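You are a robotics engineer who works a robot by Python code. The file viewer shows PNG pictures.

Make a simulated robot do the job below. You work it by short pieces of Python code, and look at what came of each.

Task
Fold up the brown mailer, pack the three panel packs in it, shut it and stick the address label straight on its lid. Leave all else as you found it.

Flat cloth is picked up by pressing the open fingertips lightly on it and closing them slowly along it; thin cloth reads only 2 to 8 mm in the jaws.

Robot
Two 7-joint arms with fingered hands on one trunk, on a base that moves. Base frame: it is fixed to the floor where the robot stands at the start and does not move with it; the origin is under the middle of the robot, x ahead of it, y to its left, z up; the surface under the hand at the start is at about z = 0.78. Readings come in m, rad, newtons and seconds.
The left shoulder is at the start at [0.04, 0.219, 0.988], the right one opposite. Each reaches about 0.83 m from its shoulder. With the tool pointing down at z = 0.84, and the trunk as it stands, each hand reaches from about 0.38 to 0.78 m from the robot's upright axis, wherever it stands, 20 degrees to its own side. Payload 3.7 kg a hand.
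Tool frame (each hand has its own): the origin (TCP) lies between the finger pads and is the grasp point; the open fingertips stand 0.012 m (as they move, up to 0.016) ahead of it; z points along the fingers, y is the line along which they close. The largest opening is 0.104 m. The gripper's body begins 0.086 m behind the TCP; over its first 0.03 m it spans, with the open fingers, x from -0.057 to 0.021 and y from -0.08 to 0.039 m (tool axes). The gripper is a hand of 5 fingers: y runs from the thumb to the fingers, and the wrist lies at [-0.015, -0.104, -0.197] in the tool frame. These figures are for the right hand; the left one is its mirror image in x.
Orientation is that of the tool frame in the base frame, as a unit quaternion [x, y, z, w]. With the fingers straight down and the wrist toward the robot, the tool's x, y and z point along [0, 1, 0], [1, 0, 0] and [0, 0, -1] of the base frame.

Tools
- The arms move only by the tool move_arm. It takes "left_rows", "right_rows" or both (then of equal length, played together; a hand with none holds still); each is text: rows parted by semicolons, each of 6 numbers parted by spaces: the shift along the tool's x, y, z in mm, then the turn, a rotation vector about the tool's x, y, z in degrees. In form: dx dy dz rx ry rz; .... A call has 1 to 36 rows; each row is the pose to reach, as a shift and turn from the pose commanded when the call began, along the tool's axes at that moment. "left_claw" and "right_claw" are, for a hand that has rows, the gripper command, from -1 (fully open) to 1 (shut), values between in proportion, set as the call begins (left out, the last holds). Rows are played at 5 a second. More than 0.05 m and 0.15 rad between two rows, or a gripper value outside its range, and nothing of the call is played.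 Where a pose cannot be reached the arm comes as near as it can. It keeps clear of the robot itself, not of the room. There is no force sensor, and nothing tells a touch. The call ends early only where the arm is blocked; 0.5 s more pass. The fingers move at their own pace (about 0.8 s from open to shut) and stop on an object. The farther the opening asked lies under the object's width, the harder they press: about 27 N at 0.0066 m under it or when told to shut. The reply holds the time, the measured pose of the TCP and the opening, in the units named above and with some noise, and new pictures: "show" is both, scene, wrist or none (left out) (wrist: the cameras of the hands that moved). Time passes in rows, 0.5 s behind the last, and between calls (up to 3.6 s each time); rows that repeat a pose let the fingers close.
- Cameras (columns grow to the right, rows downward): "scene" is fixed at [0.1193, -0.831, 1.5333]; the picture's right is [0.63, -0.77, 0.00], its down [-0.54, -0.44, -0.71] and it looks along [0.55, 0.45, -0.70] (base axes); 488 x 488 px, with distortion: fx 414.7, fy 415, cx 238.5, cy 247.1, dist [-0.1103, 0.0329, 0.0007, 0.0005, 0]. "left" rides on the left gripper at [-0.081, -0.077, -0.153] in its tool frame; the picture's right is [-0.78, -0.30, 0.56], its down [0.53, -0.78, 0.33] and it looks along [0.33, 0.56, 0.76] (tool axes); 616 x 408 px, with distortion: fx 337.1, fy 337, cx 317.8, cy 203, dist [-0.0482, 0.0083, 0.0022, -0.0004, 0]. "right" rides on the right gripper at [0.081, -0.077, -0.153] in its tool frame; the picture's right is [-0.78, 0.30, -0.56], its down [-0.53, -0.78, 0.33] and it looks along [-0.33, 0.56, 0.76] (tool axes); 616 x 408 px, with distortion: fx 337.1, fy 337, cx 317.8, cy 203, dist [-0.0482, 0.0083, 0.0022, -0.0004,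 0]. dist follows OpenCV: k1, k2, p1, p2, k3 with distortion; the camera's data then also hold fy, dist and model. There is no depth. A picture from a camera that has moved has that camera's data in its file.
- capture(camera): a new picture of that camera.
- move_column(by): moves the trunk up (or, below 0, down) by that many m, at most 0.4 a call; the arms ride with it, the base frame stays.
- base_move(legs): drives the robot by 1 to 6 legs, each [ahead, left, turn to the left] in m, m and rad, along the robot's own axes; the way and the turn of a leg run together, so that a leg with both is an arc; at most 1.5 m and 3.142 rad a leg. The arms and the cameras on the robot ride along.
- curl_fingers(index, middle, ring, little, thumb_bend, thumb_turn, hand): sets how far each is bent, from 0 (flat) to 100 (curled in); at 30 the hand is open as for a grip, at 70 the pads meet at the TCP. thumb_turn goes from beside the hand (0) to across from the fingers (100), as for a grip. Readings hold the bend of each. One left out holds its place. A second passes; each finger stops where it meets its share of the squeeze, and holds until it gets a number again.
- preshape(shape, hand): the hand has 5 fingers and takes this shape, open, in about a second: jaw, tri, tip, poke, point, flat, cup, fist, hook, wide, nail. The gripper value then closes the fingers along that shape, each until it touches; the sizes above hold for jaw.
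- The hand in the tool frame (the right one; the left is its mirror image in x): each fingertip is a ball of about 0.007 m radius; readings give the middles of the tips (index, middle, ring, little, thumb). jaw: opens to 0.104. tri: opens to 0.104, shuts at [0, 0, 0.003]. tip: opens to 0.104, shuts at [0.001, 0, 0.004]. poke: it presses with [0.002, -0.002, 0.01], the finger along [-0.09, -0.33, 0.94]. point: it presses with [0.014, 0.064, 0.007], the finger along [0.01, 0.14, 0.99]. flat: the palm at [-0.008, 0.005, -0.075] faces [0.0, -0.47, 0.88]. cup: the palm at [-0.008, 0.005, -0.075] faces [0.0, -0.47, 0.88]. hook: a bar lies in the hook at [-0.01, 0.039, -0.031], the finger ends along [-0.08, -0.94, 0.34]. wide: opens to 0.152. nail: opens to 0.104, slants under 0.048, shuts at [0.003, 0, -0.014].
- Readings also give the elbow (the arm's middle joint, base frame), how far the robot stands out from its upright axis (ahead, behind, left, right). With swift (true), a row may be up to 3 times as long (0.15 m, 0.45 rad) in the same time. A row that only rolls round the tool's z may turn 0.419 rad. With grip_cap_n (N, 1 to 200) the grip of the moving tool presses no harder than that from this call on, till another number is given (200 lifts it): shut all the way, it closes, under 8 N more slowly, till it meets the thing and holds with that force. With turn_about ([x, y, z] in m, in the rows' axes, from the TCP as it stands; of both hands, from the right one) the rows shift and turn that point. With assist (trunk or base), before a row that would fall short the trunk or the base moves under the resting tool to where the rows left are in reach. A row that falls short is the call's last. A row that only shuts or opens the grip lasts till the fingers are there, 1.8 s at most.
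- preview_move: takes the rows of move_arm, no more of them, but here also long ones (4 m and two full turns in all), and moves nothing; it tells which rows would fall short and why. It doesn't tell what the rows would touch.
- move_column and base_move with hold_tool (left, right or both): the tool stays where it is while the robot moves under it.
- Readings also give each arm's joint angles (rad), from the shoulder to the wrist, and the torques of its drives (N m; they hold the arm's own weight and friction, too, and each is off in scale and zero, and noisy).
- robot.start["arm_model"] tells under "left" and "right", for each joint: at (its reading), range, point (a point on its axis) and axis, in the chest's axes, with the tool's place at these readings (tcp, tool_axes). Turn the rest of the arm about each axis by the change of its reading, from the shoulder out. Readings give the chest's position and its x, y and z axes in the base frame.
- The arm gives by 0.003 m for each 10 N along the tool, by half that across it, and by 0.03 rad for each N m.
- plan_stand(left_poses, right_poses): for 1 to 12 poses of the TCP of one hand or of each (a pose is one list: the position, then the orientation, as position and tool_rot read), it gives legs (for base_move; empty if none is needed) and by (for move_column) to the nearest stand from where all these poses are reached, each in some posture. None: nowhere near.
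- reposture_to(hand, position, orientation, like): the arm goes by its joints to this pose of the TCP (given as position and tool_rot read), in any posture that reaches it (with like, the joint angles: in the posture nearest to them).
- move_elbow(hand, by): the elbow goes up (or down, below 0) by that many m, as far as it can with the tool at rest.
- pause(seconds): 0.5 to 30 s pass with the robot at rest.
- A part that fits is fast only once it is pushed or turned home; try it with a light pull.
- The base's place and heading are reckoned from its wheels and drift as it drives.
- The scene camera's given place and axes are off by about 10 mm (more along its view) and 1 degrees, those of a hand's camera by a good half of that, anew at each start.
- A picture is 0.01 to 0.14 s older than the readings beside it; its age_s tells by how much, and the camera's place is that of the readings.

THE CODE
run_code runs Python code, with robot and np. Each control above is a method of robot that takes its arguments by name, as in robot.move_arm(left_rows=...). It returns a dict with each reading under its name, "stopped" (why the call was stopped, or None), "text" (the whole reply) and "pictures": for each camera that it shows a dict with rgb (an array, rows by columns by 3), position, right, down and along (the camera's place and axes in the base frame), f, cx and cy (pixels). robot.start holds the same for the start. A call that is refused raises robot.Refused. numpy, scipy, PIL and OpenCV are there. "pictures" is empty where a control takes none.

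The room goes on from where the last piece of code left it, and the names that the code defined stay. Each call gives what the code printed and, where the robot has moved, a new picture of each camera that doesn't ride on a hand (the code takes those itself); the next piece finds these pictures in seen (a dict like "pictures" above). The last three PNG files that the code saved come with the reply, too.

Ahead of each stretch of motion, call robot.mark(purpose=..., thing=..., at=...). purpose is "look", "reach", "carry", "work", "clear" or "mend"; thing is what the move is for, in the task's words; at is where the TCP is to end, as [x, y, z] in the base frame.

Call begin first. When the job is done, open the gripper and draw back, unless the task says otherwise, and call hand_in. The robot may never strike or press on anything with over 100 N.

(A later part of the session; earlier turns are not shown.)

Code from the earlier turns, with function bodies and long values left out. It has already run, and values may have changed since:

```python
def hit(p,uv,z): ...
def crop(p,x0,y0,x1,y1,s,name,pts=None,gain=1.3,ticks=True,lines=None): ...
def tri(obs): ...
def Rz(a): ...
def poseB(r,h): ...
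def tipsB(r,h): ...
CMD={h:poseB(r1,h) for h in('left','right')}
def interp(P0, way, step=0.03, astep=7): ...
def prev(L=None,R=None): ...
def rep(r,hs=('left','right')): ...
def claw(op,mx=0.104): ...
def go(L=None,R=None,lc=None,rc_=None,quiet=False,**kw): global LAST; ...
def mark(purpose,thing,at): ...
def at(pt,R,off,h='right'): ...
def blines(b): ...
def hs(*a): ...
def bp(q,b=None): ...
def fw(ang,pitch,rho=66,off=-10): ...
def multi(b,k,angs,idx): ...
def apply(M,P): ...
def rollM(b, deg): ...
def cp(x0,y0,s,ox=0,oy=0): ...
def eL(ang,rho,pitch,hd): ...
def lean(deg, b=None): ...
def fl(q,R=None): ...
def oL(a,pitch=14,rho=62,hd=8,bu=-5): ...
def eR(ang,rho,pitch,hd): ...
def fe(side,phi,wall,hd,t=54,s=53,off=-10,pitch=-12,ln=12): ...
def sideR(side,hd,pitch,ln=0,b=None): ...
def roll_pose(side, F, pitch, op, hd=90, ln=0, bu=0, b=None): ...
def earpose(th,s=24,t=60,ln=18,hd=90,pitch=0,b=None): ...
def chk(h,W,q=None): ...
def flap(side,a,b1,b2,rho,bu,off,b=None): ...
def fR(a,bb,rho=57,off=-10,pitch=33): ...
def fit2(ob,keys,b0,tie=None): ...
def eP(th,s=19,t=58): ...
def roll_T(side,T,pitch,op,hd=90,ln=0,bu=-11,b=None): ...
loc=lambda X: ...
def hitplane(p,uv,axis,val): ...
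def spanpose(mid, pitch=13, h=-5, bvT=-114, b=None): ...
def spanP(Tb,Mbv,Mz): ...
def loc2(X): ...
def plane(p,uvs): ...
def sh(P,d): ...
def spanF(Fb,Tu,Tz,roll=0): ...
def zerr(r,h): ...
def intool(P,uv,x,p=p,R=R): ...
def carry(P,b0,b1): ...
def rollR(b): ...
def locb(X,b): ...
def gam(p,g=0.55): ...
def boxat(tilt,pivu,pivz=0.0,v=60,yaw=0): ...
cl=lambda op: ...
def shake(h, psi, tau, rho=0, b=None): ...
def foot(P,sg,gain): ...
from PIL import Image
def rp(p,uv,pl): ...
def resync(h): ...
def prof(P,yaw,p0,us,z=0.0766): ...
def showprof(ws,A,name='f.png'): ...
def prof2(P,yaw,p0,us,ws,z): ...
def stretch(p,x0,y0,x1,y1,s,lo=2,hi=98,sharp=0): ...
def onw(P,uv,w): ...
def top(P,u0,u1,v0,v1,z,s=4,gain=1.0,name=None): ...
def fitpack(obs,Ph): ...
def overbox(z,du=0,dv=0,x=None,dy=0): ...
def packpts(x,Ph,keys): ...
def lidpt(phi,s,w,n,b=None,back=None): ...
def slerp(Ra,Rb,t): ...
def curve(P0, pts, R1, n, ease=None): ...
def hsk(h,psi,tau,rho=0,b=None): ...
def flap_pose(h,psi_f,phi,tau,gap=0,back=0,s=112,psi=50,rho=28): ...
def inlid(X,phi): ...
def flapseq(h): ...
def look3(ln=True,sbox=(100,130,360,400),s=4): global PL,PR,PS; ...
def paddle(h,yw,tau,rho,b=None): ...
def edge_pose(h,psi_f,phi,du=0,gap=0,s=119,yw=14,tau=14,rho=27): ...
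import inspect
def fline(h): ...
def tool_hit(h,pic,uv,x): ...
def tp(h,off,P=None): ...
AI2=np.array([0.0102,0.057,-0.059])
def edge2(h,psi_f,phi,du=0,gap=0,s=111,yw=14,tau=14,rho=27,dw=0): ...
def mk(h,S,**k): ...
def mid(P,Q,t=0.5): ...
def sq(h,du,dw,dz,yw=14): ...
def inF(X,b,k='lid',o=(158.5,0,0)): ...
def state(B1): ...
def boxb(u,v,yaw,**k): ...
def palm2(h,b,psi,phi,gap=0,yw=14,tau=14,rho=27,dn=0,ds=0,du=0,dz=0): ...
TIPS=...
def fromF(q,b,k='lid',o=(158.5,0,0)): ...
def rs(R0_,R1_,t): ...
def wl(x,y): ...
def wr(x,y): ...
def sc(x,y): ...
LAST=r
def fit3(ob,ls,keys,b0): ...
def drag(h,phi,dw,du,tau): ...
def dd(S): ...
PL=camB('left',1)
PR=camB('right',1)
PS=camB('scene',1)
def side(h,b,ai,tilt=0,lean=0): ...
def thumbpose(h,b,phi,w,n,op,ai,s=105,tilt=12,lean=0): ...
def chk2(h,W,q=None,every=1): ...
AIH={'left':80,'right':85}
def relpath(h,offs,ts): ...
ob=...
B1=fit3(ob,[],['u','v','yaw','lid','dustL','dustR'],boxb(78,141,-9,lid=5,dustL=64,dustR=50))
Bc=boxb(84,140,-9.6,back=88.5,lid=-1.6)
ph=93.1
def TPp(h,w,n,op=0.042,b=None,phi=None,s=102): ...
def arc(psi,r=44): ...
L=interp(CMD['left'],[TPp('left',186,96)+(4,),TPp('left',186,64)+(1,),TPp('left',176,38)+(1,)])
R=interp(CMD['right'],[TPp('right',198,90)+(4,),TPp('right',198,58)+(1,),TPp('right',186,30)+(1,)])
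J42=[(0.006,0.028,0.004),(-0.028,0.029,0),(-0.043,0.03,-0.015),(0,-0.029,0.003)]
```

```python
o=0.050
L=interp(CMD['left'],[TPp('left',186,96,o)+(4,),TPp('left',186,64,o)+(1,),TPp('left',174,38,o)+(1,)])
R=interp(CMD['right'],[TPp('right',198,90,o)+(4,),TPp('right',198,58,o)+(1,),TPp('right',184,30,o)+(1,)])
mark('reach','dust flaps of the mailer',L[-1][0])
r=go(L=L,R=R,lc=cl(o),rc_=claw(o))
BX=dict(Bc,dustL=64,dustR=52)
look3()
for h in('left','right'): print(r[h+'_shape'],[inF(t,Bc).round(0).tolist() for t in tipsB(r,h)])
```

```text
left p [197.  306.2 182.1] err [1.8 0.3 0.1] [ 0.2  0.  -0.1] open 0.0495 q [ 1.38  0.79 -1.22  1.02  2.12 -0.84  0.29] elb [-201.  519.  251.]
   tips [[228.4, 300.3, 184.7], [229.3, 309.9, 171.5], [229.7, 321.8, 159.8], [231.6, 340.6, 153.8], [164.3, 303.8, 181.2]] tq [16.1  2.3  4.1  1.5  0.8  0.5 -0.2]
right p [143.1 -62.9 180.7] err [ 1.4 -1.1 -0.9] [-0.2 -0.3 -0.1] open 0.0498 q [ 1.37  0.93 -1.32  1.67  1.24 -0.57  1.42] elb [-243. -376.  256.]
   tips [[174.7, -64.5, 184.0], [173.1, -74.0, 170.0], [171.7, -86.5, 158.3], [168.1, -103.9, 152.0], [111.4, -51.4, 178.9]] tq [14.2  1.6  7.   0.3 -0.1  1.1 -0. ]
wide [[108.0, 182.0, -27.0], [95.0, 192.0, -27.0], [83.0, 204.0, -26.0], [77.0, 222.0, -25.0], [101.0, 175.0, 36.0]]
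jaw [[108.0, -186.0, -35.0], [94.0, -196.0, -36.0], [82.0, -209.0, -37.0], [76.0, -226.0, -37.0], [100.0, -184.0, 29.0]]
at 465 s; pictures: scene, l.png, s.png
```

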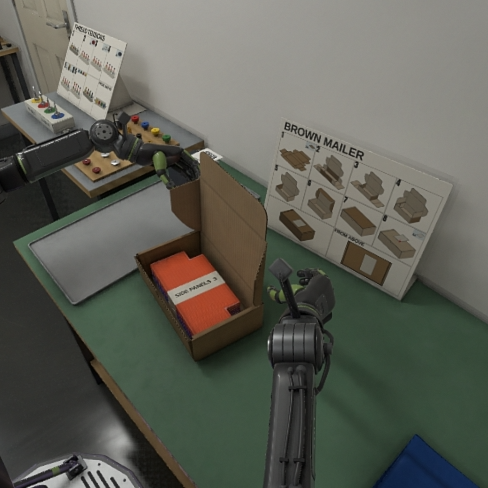

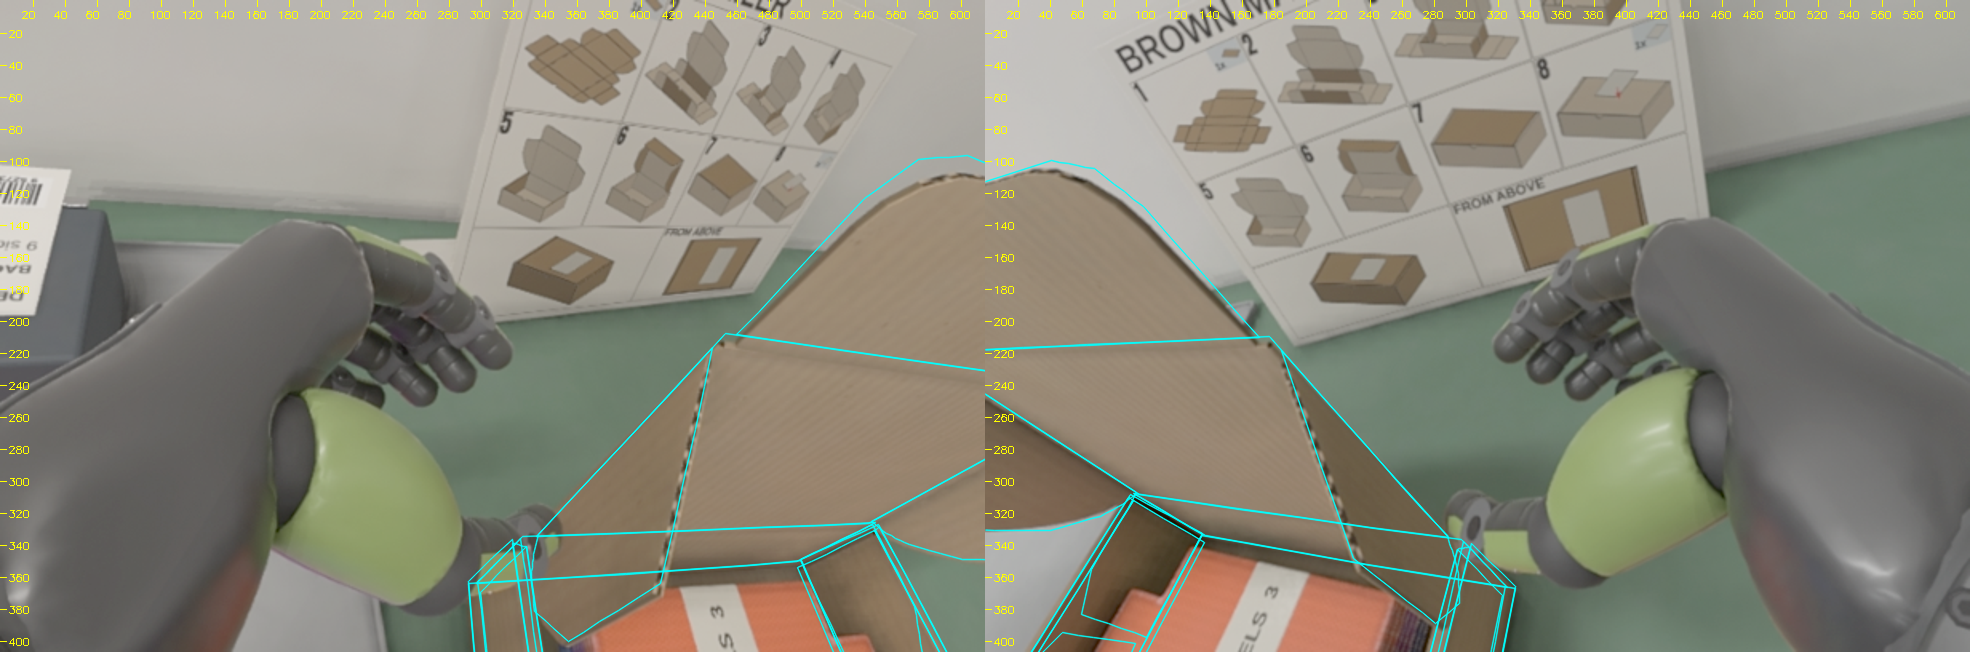

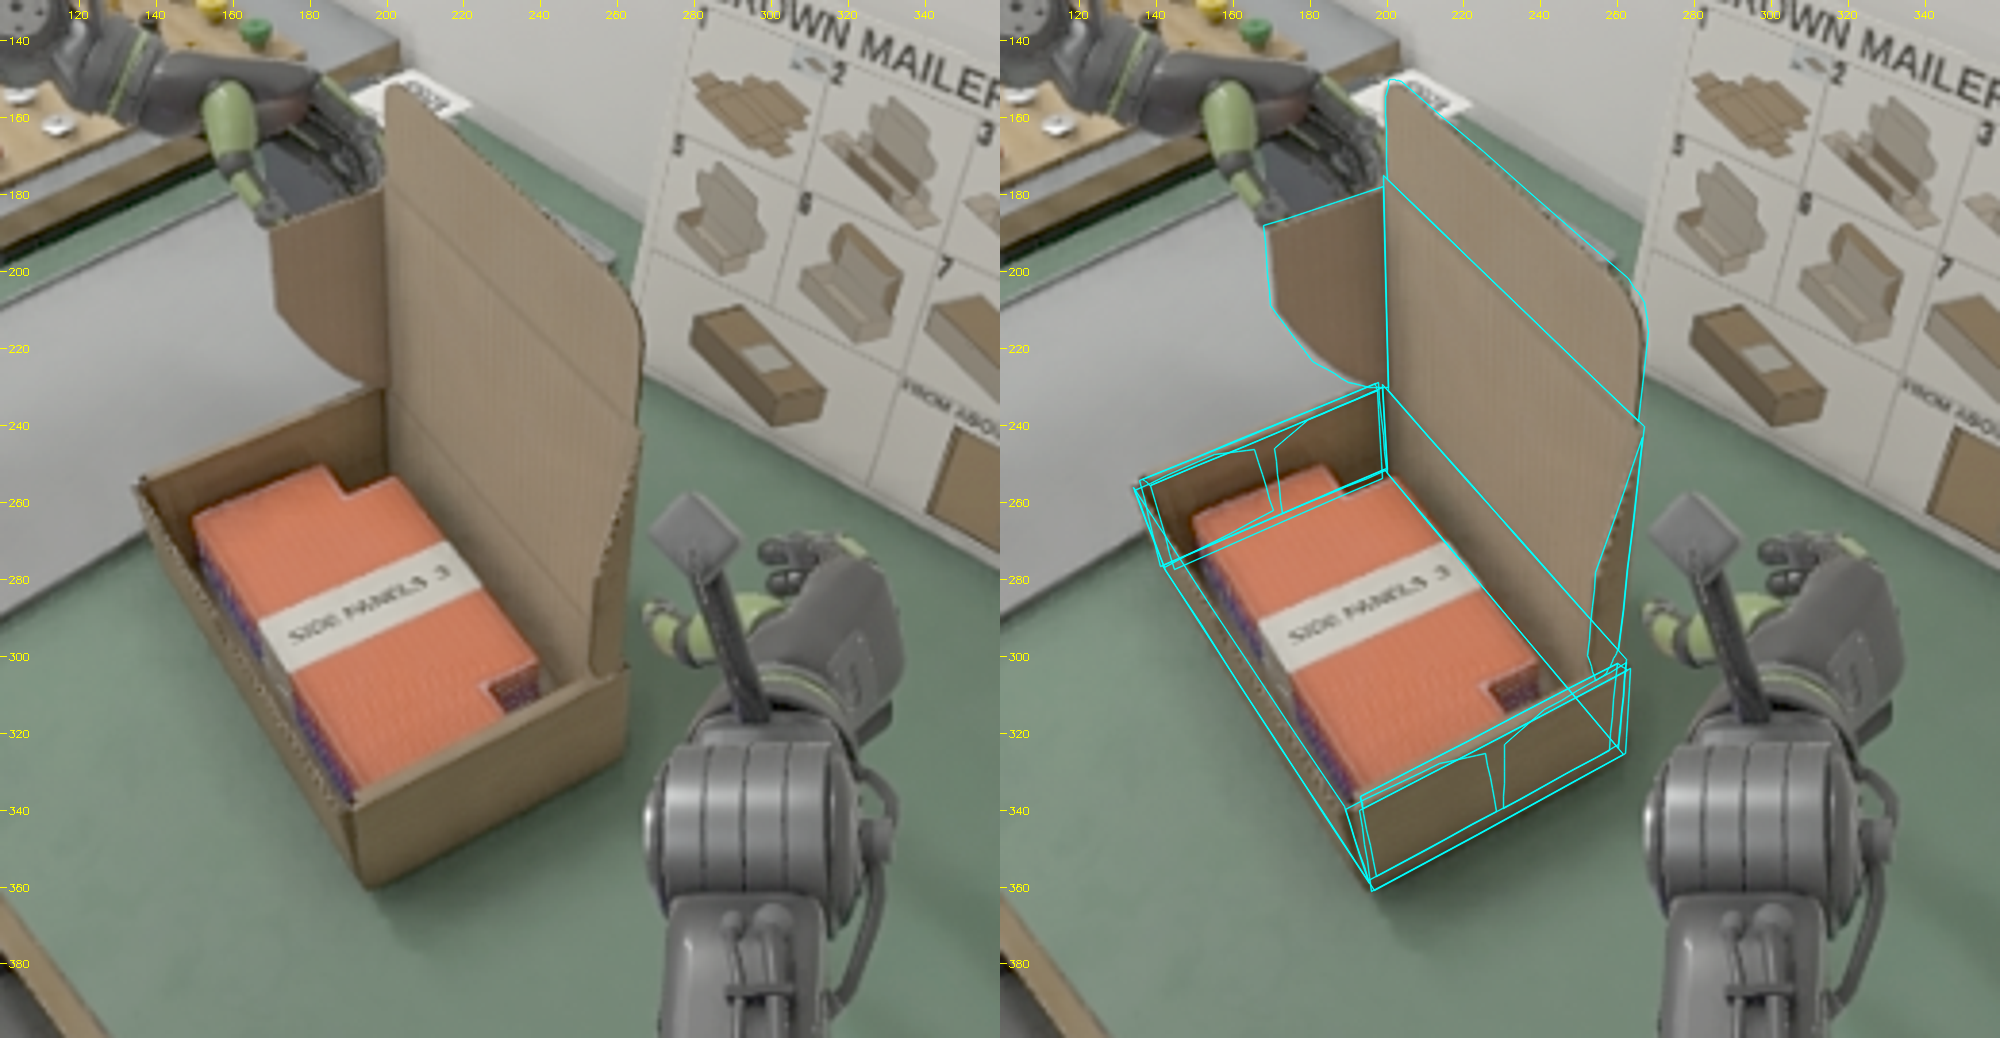

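```python
L=[];R=[]
for a_,b_ in [(64,52),(78,62),(92,72),(105,81),(116,88),(123,93)]:
    L.append(TPp('left',*arc(a_),o,s=100)); R.append(TPp('right',*arc(b_),o,s=100))
mark('work','dust flaps of the mailer',L[-1][0])
r=go(L=L,R=R)
BX=dict(Bc,dustL=123,dustR=93,z=-2)
look3()
for h in('left','right'): print(r[h+'_shape'],[inF(t,Bc).round(0).tolist() for t in tipsB(r,h)])
```

```text
left p [183.  243.5 178.8] err [ 2.3 -0.1 -1.4] [ 0.1  0.2 -0.2] open 0.0505 q [ 1.39  0.79 -1.29  1.23  1.99 -0.69  0.52] elb [-199.  515.  255.]
   tips [[214.4, 237.5, 181.3], [215.3, 247.1, 168.0], [215.7, 259.0, 156.4], [217.6, 277.7, 150.3], [148.9, 241.8, 176.2]] tq [16.3  0.2  4.7  2.3  0.9  0.6 -0.2]
right p [136.6 -10.4 179.5] err [ 0.7 -1.2 -0.9] [-0.1 -0.2  0. ] open 0.0497 q [ 1.34  0.83 -1.29  1.72  1.02 -0.64  1.64] elb [-221. -357.  244.]
   tips [[168.2, -11.9, 182.7], [166.7, -21.4, 168.7], [165.2, -33.9, 157.0], [161.6, -51.3, 150.8], [106.0, -1.1, 176.3]] tq [14.8 -1.2  7.1  1.4 -0.2  1.2  0.1]
wide [[105.0, 118.0, -24.0], [92.0, 127.0, -24.0], [80.0, 139.0, -23.0], [74.0, 158.0, -22.0], [96.0, 111.0, 41.0]]
jaw [[106.0, -136.0, -20.0], [92.0, -145.0, -21.0], [80.0, -158.0, -22.0], [74.0, -176.0, -22.0], [96.0, -135.0, 43.0]]
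at 467 s; pictures: scene, l.png, s.png
```

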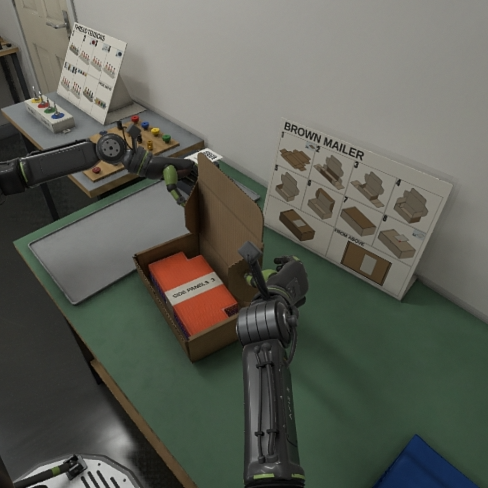

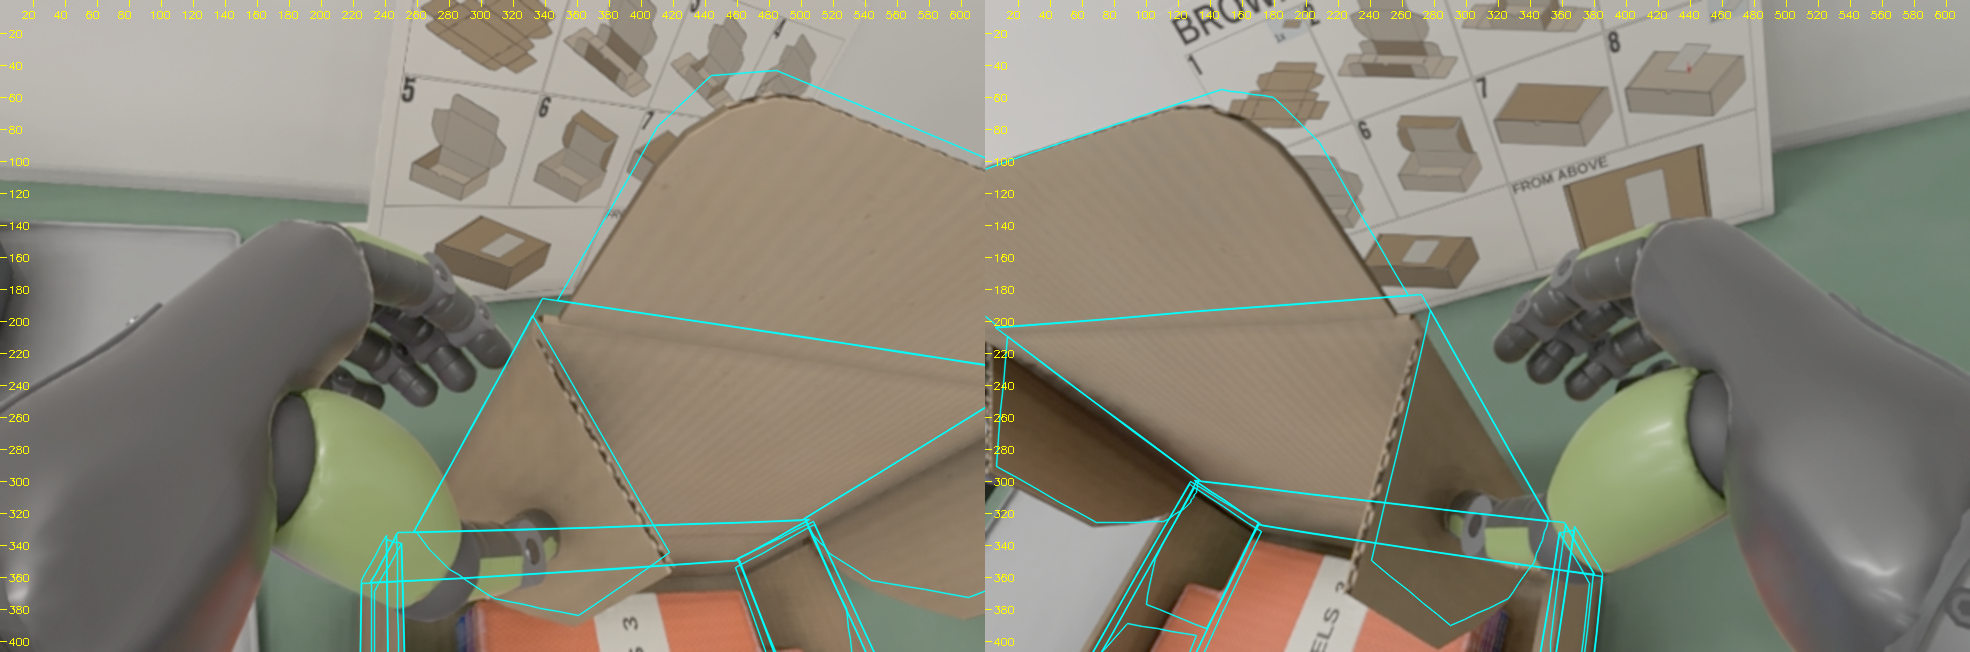

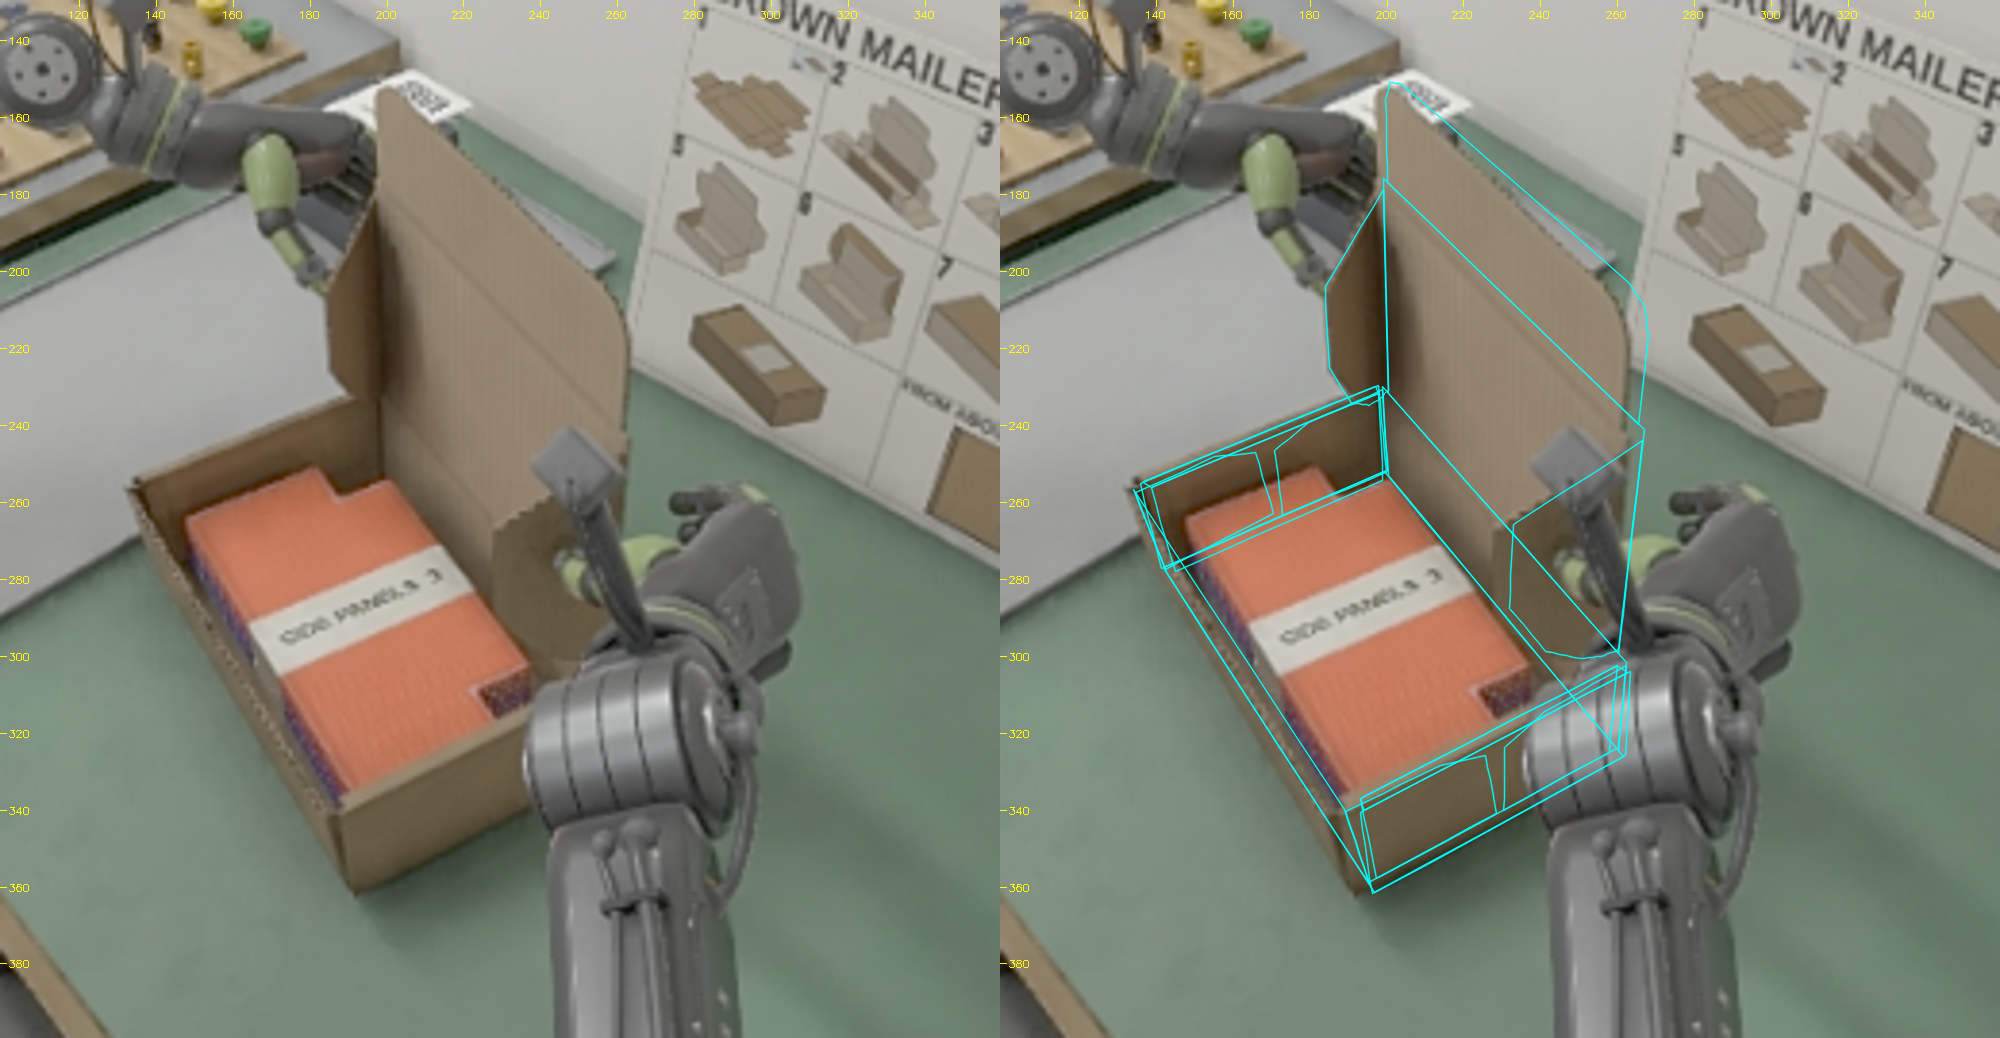

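```python
ob=[(PS,'dustL',(286,196),sc(327,287)),(PS,'dustL',(310,126.5),sc(377,192)),(PS,'lid',(317,-126.5),sc(629,436)),(PS,'dustR',(286,-196),sc(495,531)),
(PS,'front',(-158.5,134),sc(127,489)),(PS,'front',(-158.5,-134),sc(328,812)),(PS,'base',(-80.5,-139),sc(355,893)),
(PL,'dustL',(286,196),wl(673,571)),(PL,'dustL',(310,126.5),wl(534,335)),(PL,'lid',(317,126.5),wl(541,316)),
(PR,'dustR',(310,-126.5),wr(1420,334)),(PR,'lid',(317,-126.5),wr(1412,316)),(PR,'dustR',(286,-196),wr(1346,592)),(PR,'dustR',(229,-196),wr(1437,647))]
B2=fit3(ob,[],['u','v','yaw','z','lid','dustL','dustR'],BX)
def thumbs(b,r=None):
    r=r or LAST
    for h,k,sg in(('left','dustL',1),('right','dustR',-1)):
        T=tipsB(r,h); print(h,'thumb in flap',inF(T[4],b,k,(158.5,sg*126.5,0)).round(1),'in lid',inF(T[4],b).round(1),'fingers',[inF(t,b).round(0).tolist() for t in T[:4]],'open',r[h+'_opening'])
thumbs(B2)
```

```text
{'u': 79.0, 'v': 142.3, 'yaw': -10.3, 'z': -3.2, 'lid': -0.8, 'dustL': 125.3, 'dustR': 95.4} res [-2.7, 1.0, -1.3, -0.2, -0.9, -0.1, -1.0, -1.0, -0.6, -0.0, -0.1, -0.3, 1.0, 0.3, 0.2, -0.0, -1.0, -1.2, 0.8, 0.2, 0.6, -0.2, -0.4, 1.3, 2.8, -0.3, -1.1, 0.1]
left thumb in flap [100.1  38.4  -7.4] in lid [100.1 110.3  35.6] fingers [[108.0, 118.0, -29.0], [95.0, 127.0, -29.0], [83.0, 139.0, -28.0], [77.0, 158.0, -27.0]] open 0.0505
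right thumb in flap [100.3 -33.5 -13. ] in lid [ 100.3 -136.3   34.6] fingers [[109.0, -136.0, -28.0], [95.0, -145.0, -29.0], [84.0, -158.0, -30.0], [77.0, -176.0, -30.0]] open 0.0497
at 467 s; pictures: none, as the robot has not moved
```

```python
Bc=dict(B2,z=0); ph=180-Bc['back']-Bc['lid']; o=0.032
L=[TPp('left',w,n,o,s=97) for w,n in[(109,34),(107,35),(102,35),(95,35),(88,34)]]
R=[TPp('right',w,n,o,s=97) for w,n in[(130,34),(119,35),(107,35),(96,35),(88,34)]]
mark('work','dust flaps of the mailer',L[-1][0])
r=go(L=L,R=R,lc=cl(o),rc_=claw(o))
BX=dict(B2,dustL=148,dustR=148)
look3()
thumbs(BX)
```

```text
left p [170.  223.4 176. ] err [-0.3  1.5 -0.4] [ 0.2  0.2 -0.1] open 0.0232 q [ 1.4   0.79 -1.34  1.31  1.95 -0.63  0.59] elb [-199.  516.  257.]
   tips [[185.6, 217.0, 178.5], [187.7, 227.1, 164.3], [190.2, 237.8, 153.9], [190.9, 256.9, 147.2], [150.8, 222.6, 174.9]] tq [16.4  1.6  4.9  2.2  0.8  0.7 -0.1]
right p [137.6  36.6 175.7] err [ 0.3 -1.1 -0.7] [-0.3 -0.2  0. ] open 0.0249 q [ 1.31  0.71 -1.27  1.72  0.85 -0.72  1.78] elb [-196. -323.  234.]
   tips [[156.6, 38.0, 178.8], [153.5, 28.1, 164.6], [147.7, 17.1, 152.3], [144.4, -0.6, 147.3], [120.3, 42.8, 173.8]] tq [15.2 -0.   6.8  1.8 -0.4  1.1  0. ]
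left thumb in flap [99.  45.4 -7.3] in lid [99.  91.8 30.2] fingers [[104.0, 92.0, -5.0], [90.0, 103.0, -6.0], [79.0, 114.0, -7.0], [73.0, 133.0, -4.0]] open 0.0232
right thumb in flap [ 98.  -45.4  -4.9] in lid [ 98.  -90.6  28.2] fingers [[104.0, -89.0, -8.0], [90.0, -99.0, -7.0], [78.0, -111.0, -4.0], [73.0, -129.0, -4.0]] open 0.0249
at 469 s; pictures: scene, l.png, s.png
```

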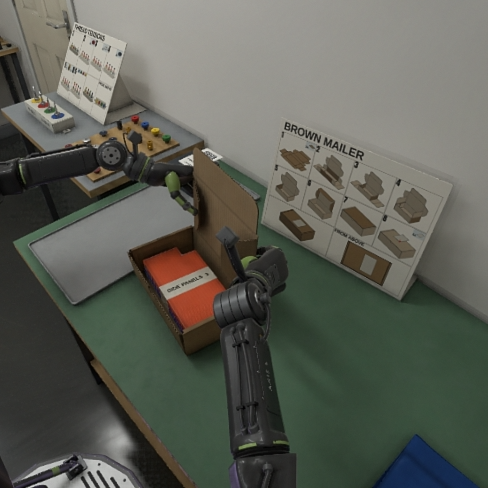

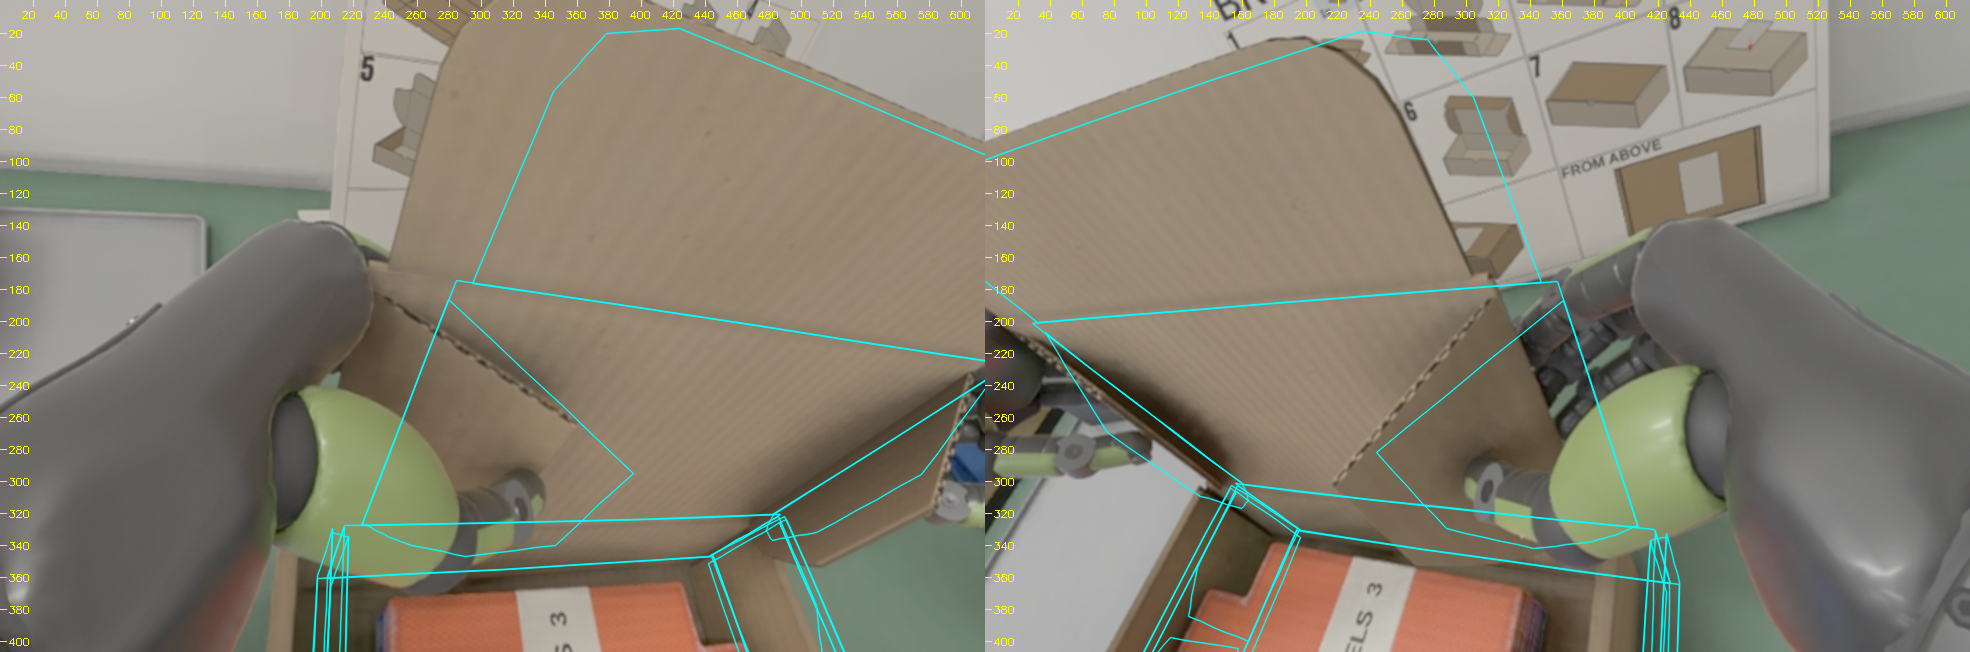

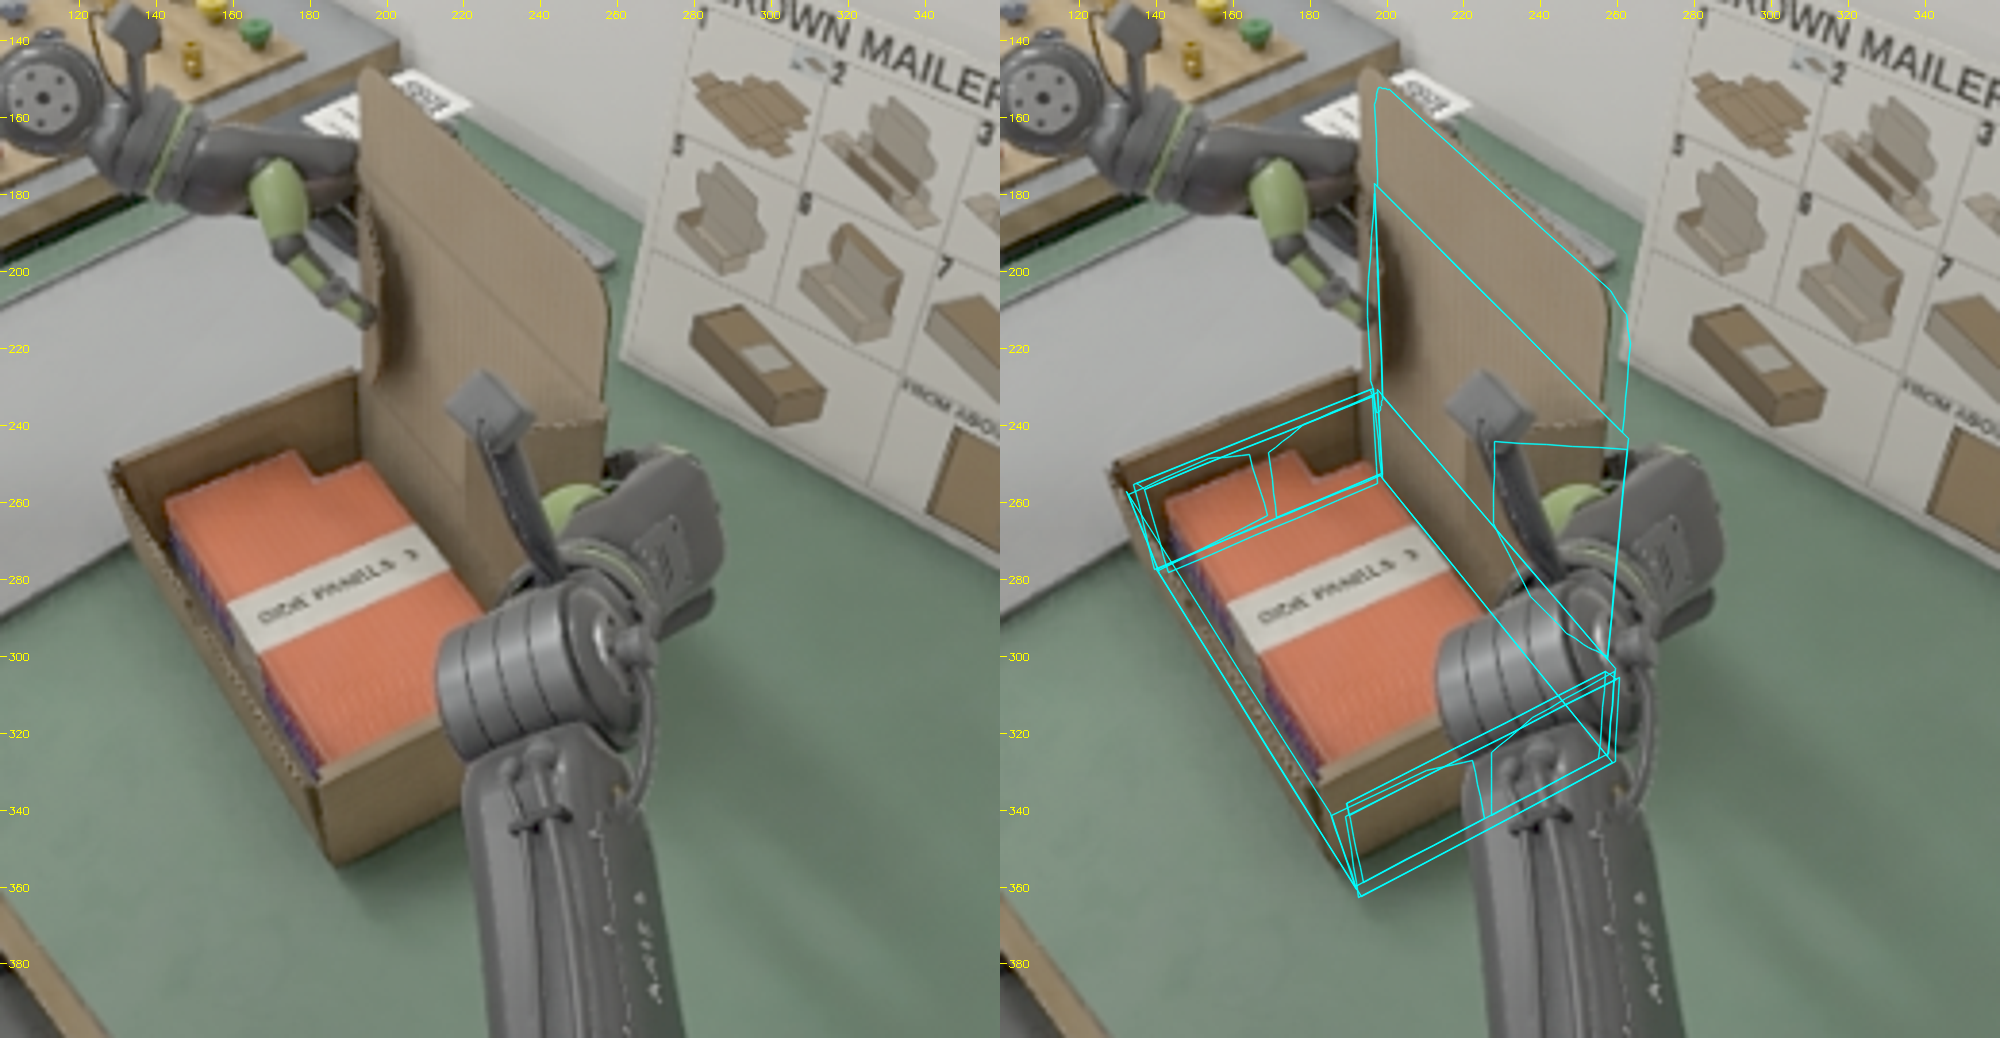

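```python
ob=[(PS,'dustL',(286,196),sc(381,260)),(PS,'lid',(317,-126.5),sc(605,406)),(PS,'back',(158.5,134),sc(358,368)),
(PS,'front',(-158.5,134),sc(108,470)),(PS,'front',(-158.5,-134),sc(307,782)),(PS,'base',(-80.5,-139),sc(337,866)),
(PL,'dustL',(286,196),wl(576,427)),(PL,'dustL',(310,126.5),wl(372,288)),(PL,'lid',(317,126.5),wl(370,261)),(PL,'dustR',(286,-196),wl(936,509)),(PL,'dustR',(229,-196),wl(820,566)),
(PR,'dustR',(310,-126.5),wr(1498,296)),(PR,'lid',(317,-126.5),wr(1490,275)),(PR,'dustR',(286,-196),wr(1334,487))]
B3=fit3(ob,[],['u','v','yaw','z','lid','dustL','dustR'],BX)
B4=fit3(ob,[],['u','v','yaw','z','tilt','lid','dustL','dustR'],BX)
thumbs(B3)
BX=B3
a=crop(gam(PL),200,130,420,370,4.2,None,gain=1.2,lines=blines(BX)); b=crop(gam(PR),190,130,420,370,4.2,None,gain=1.2,lines=blines(BX))
Image.fromarray(hs(a,b)).save('l.png')
```

```text
{'u': 80.5, 'v': 162.8, 'yaw': -10.1, 'z': -3.4, 'lid': -2.7, 'dustL': 159.4, 'dustR': 130.7} res [-1.6, 4.1, 0.4, 0.7, -0.5, 0.8, 0.0, 0.3, -0.2, 0.4, 0.3, 0.5, 1.0, -0.2, -2.8, -3.6, 1.4, 0.4, -0.9, -2.1, 2.8, -0.6, -1.5, -0.0, -1.2, 2.0, 1.1, 0.6]
{'u': 79.8, 'v': 162.9, 'yaw': -10.0, 'z': -2.7, 'tilt': 0.5, 'lid': -2.2, 'dustL': 159.5, 'dustR': 130.6} res [-1.6, 4.1, 0.5, 0.7, -0.5, 0.9, -0.1, -0.1, -0.2, 0.1, 0.0, 0.3, 1.0, -0.2, -2.8, -3.4, 1.4, 0.6, -1.0, -2.2, 2.8, -0.6, -1.3, -0.1, -1.0, 1.9, 1.4, 0.5]
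left thumb in flap [98.3 62.7 -9.6] in lid [98.3 71.2 31. ] fingers [[104.0, 72.0, -4.0], [90.0, 82.0, -5.0], [80.0, 93.0, -7.0], [73.0, 112.0, -4.0]] open 0.0232
right thumb in flap [ 97.3 -32.3  -7.7] in lid [  97.3 -111.3   29.5] fingers [[105.0, -110.0, -7.0], [91.0, -120.0, -6.0], [78.0, -132.0, -3.0], [73.0, -150.0, -4.0]] open 0.0249
at 469 s; pictures: l.png
```

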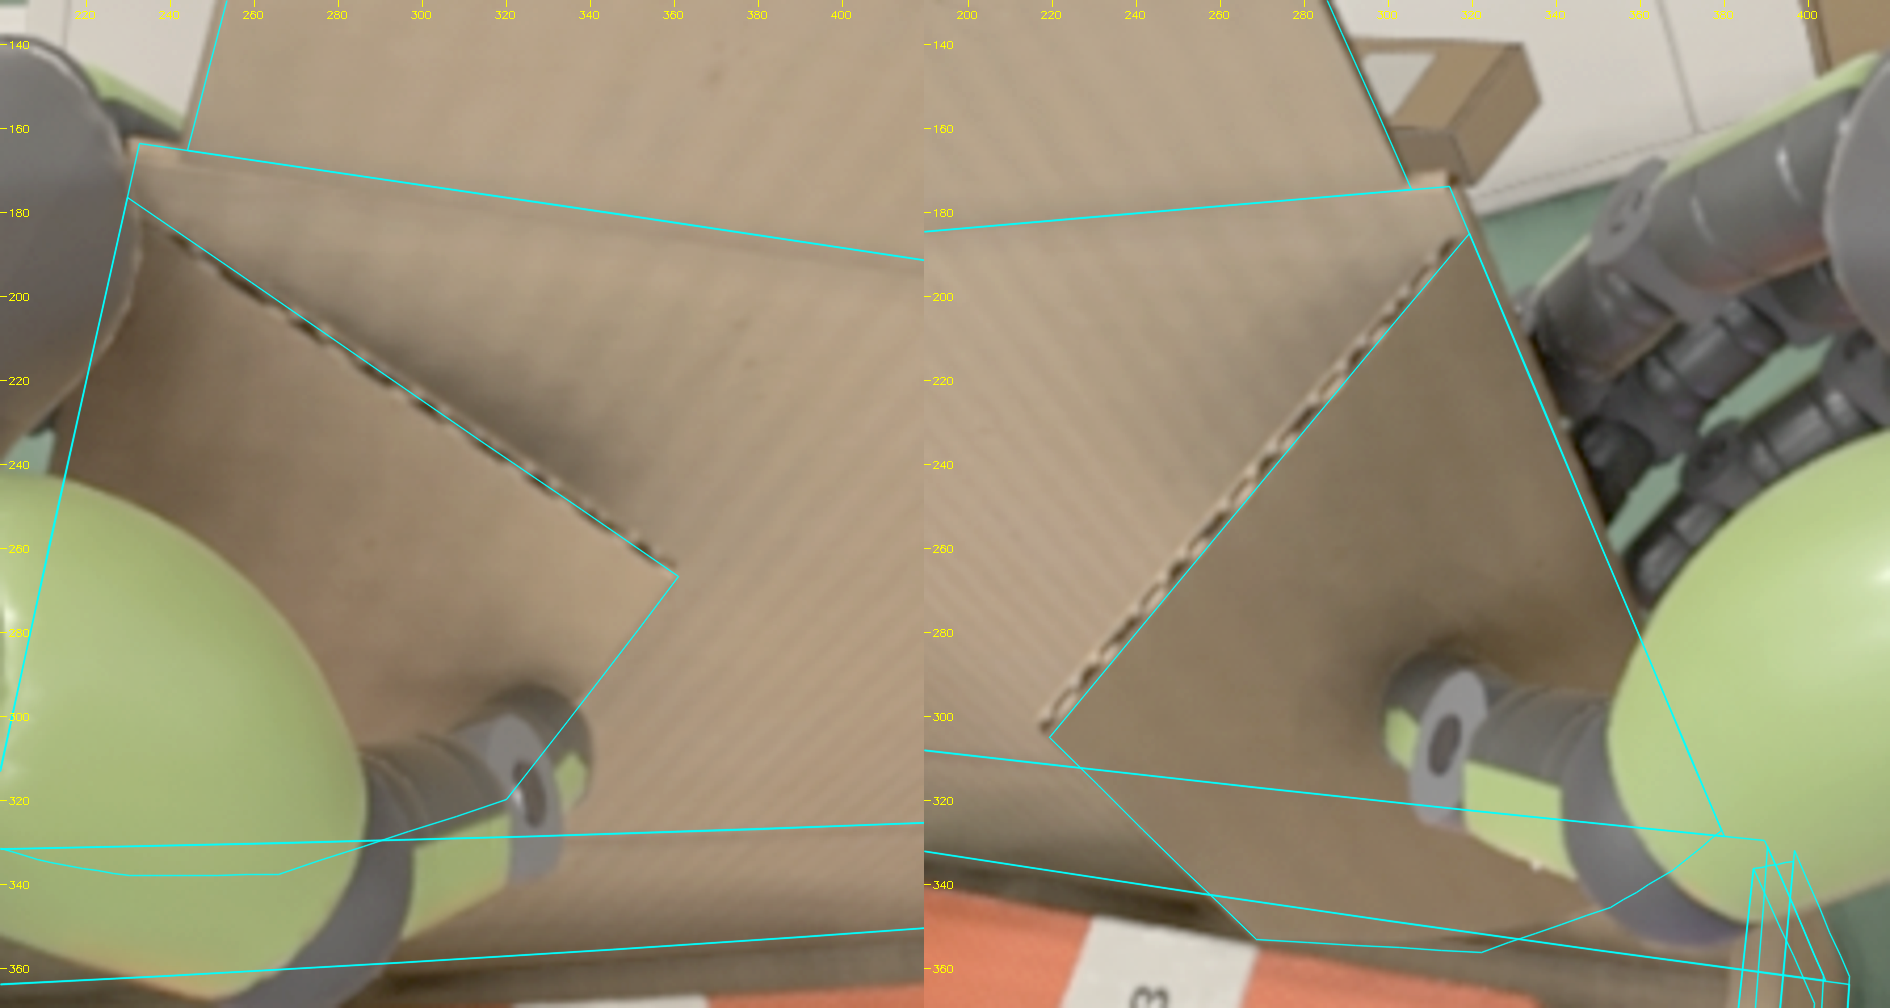

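```python
for h in('left','right'): print(LAST[h+'_fingertips'],LAST.get(h+'_bend'),LAST[h+'_joint torques'])
print(LAST['text'])
for h,sg in(('left',1),('right',-1)):
    p,Rm=poseB(LAST,h)
    for s_ in(120,135,150,158): print(h,s_,(Rm.T@(fromF((s_,sg*128,0),B3)-p)*1000).round(0))
```

```text
[[-0.0056, 0.0157, 0.0038], [0.0118, 0.0178, 0.0034], [0.0264, 0.0202, 0.0004], [0.0427, 0.0208, -0.0117], [0.0005, -0.0191, 0.0014]] [63.0, 62.0, 60.0, 62.0, 60.0, 100.0] [16.44, 1.62, 4.87, 2.17, 0.8, 0.66, -0.12]
[[0.006, 0.0179, 0.0036], [-0.0115, 0.0175, 0.003], [-0.0285, 0.0147, -0.0001], [-0.0428, 0.0161, -0.0122], [-0.0007, -0.0184, 0.0022]] [62.0, 62.0, 64.0, 65.0, 60.0, 100.0] [15.19, -0.02, 6.77, 1.77, -0.36, 1.08, 0.05]
t: 468.9
left_position: [0.6351, -0.29, 0.9604]
left_tool_rot: [0.668, 0.579, -0.355, 0.305]
left_opening: 0.0232
left_shape: wide
left_bend: [63.0, 62.0, 60.0, 62.0, 60.0, 100.0]
left_fingertips: [[-0.0056, 0.0157, 0.0038], [0.0118, 0.0178, 0.0034], [0.0264, 0.0202, 0.0004], [0.0427, 0.0208, -0.0117], [0.0005, -0.0191, 0.0014]]
left_joint angles: [1.401, 0.794, -1.335, 1.307, 1.95, -0.634, 0.592]
left_joint torques: [16.44, 1.62, 4.87, 2.17, 0.8, 0.66, -0.12]
left_elbow: [0.31, 0.0508, 1.0414]
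right_position: [0.5774, -0.4706, 0.9601]
right_tool_rot: [0.737, 0.488, 0.392, -0.256]
right_opening: 0.0249
right_shape: jaw
right_bend: [62.0, 62.0, 64.0, 65.0, 60.0, 100.0]
right_fingertips: [[0.006, 0.0179, 0.0036], [-0.0115, 0.0175, 0.003], [-0.0285, 0.0147, -0.0001], [-0.0428, 0.0161, -0.0122], [-0.0007, -0.0184, 0.0022]]
right_joint angles: [1.312, 0.714, -1.271, 1.717, 0.852, -0.721, 1.785]
right_joint torques: [15.19, -0.02, 6.77, 1.77, -0.36, 1.08, 0.05]
right_elbow: [0.1975, -0.7812, 1.0184]
left joints allow a turn about the tool's z of: [1.222, -1.571]
right joints allow a turn about the tool's z of: [2.269, -2.269]
trunk travel left (down, up): [-0.313, 0.159]
robot x, y, heading: [-0.0227, -0.3361, -0.15]
stands out: [0.704, 0.391, 0.502, 0.485]
chest position: [-0.0226, -0.3356, 1.0751]
chest axes: [[0.9894, -0.1453, -0.0026], [0.1453, 0.9894, -0.0003], [0.0026, -0.0001, 1.0]]
left 120 [ 13.  22. -51.]
left 135 [  0.  23. -60.]
left 150 [-12.  24. -68.]
left 158 [-19.  25. -72.]
right 120 [  8.  14. -21.]
right 135 [ 21.  15. -29.]
right 150 [ 33.  17. -37.]
right 158 [ 40.  17. -42.]
at 469 s; pictures: none, as the robot has not moved
```

```python
d=Rz(np.radians(B3['yaw']))@np.array([0,1.,0])
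R=[sh(CMD['right'],d*x) for x in(7,15,23)]
r=go(R=R)
rep(r,['left'])
BX=dict(B3,dustR=153)
look3()
thumbs(BX)
```

```text
right p [147.6  58.2 175.6] err [ 2.3 -1.  -0.8] [-0.3 -0.2  0. ] open 0.0259 q [ 1.33  0.65 -1.29  1.67  0.82 -0.73  1.82] elb [-182. -312.  233.]
   tips [[166.5, 59.7, 178.7], [163.5, 49.8, 164.5], [159.4, 40.2, 152.2], [154.3, 21.0, 147.2], [127.3, 64.1, 173.2]] tq [15.4 -1.8  7.2  2.  -0.3  1.2  0.1]
left p [171.  223.3 176.8] err [0.8 1.4 0.4] [ 0.   0.2 -0.2] open 0.0251 q [ 1.4   0.8  -1.33  1.31  1.95 -0.63  0.59] elb [-200.  519.  256.]
   tips [[187.6, 216.7, 180.0], [188.8, 227.0, 165.1], [193.3, 238.4, 154.2], [191.9, 256.8, 147.9], [150.9, 222.5, 175.4]] tq [15.6 -0.4  4.6  2.2  0.9  0.4 -0.2]
left thumb in flap [98.7 62.8 -9.5] in lid [98.7 71.  31. ] fingers [[106.0, 72.0, -6.0], [91.0, 82.0, -6.0], [80.0, 94.0, -9.0], [74.0, 112.0, -5.0]] open 0.0251
right thumb in flap [ 96.9 -45.4  -6.4] in lid [ 96.9 -89.   26.3] fingers [[105.0, -87.0, -13.0], [91.0, -97.0, -12.0], [79.0, -107.0, -11.0], [73.0, -127.0, -10.0]] open 0.0259
at 470 s; pictures: scene, l.png, s.png
```

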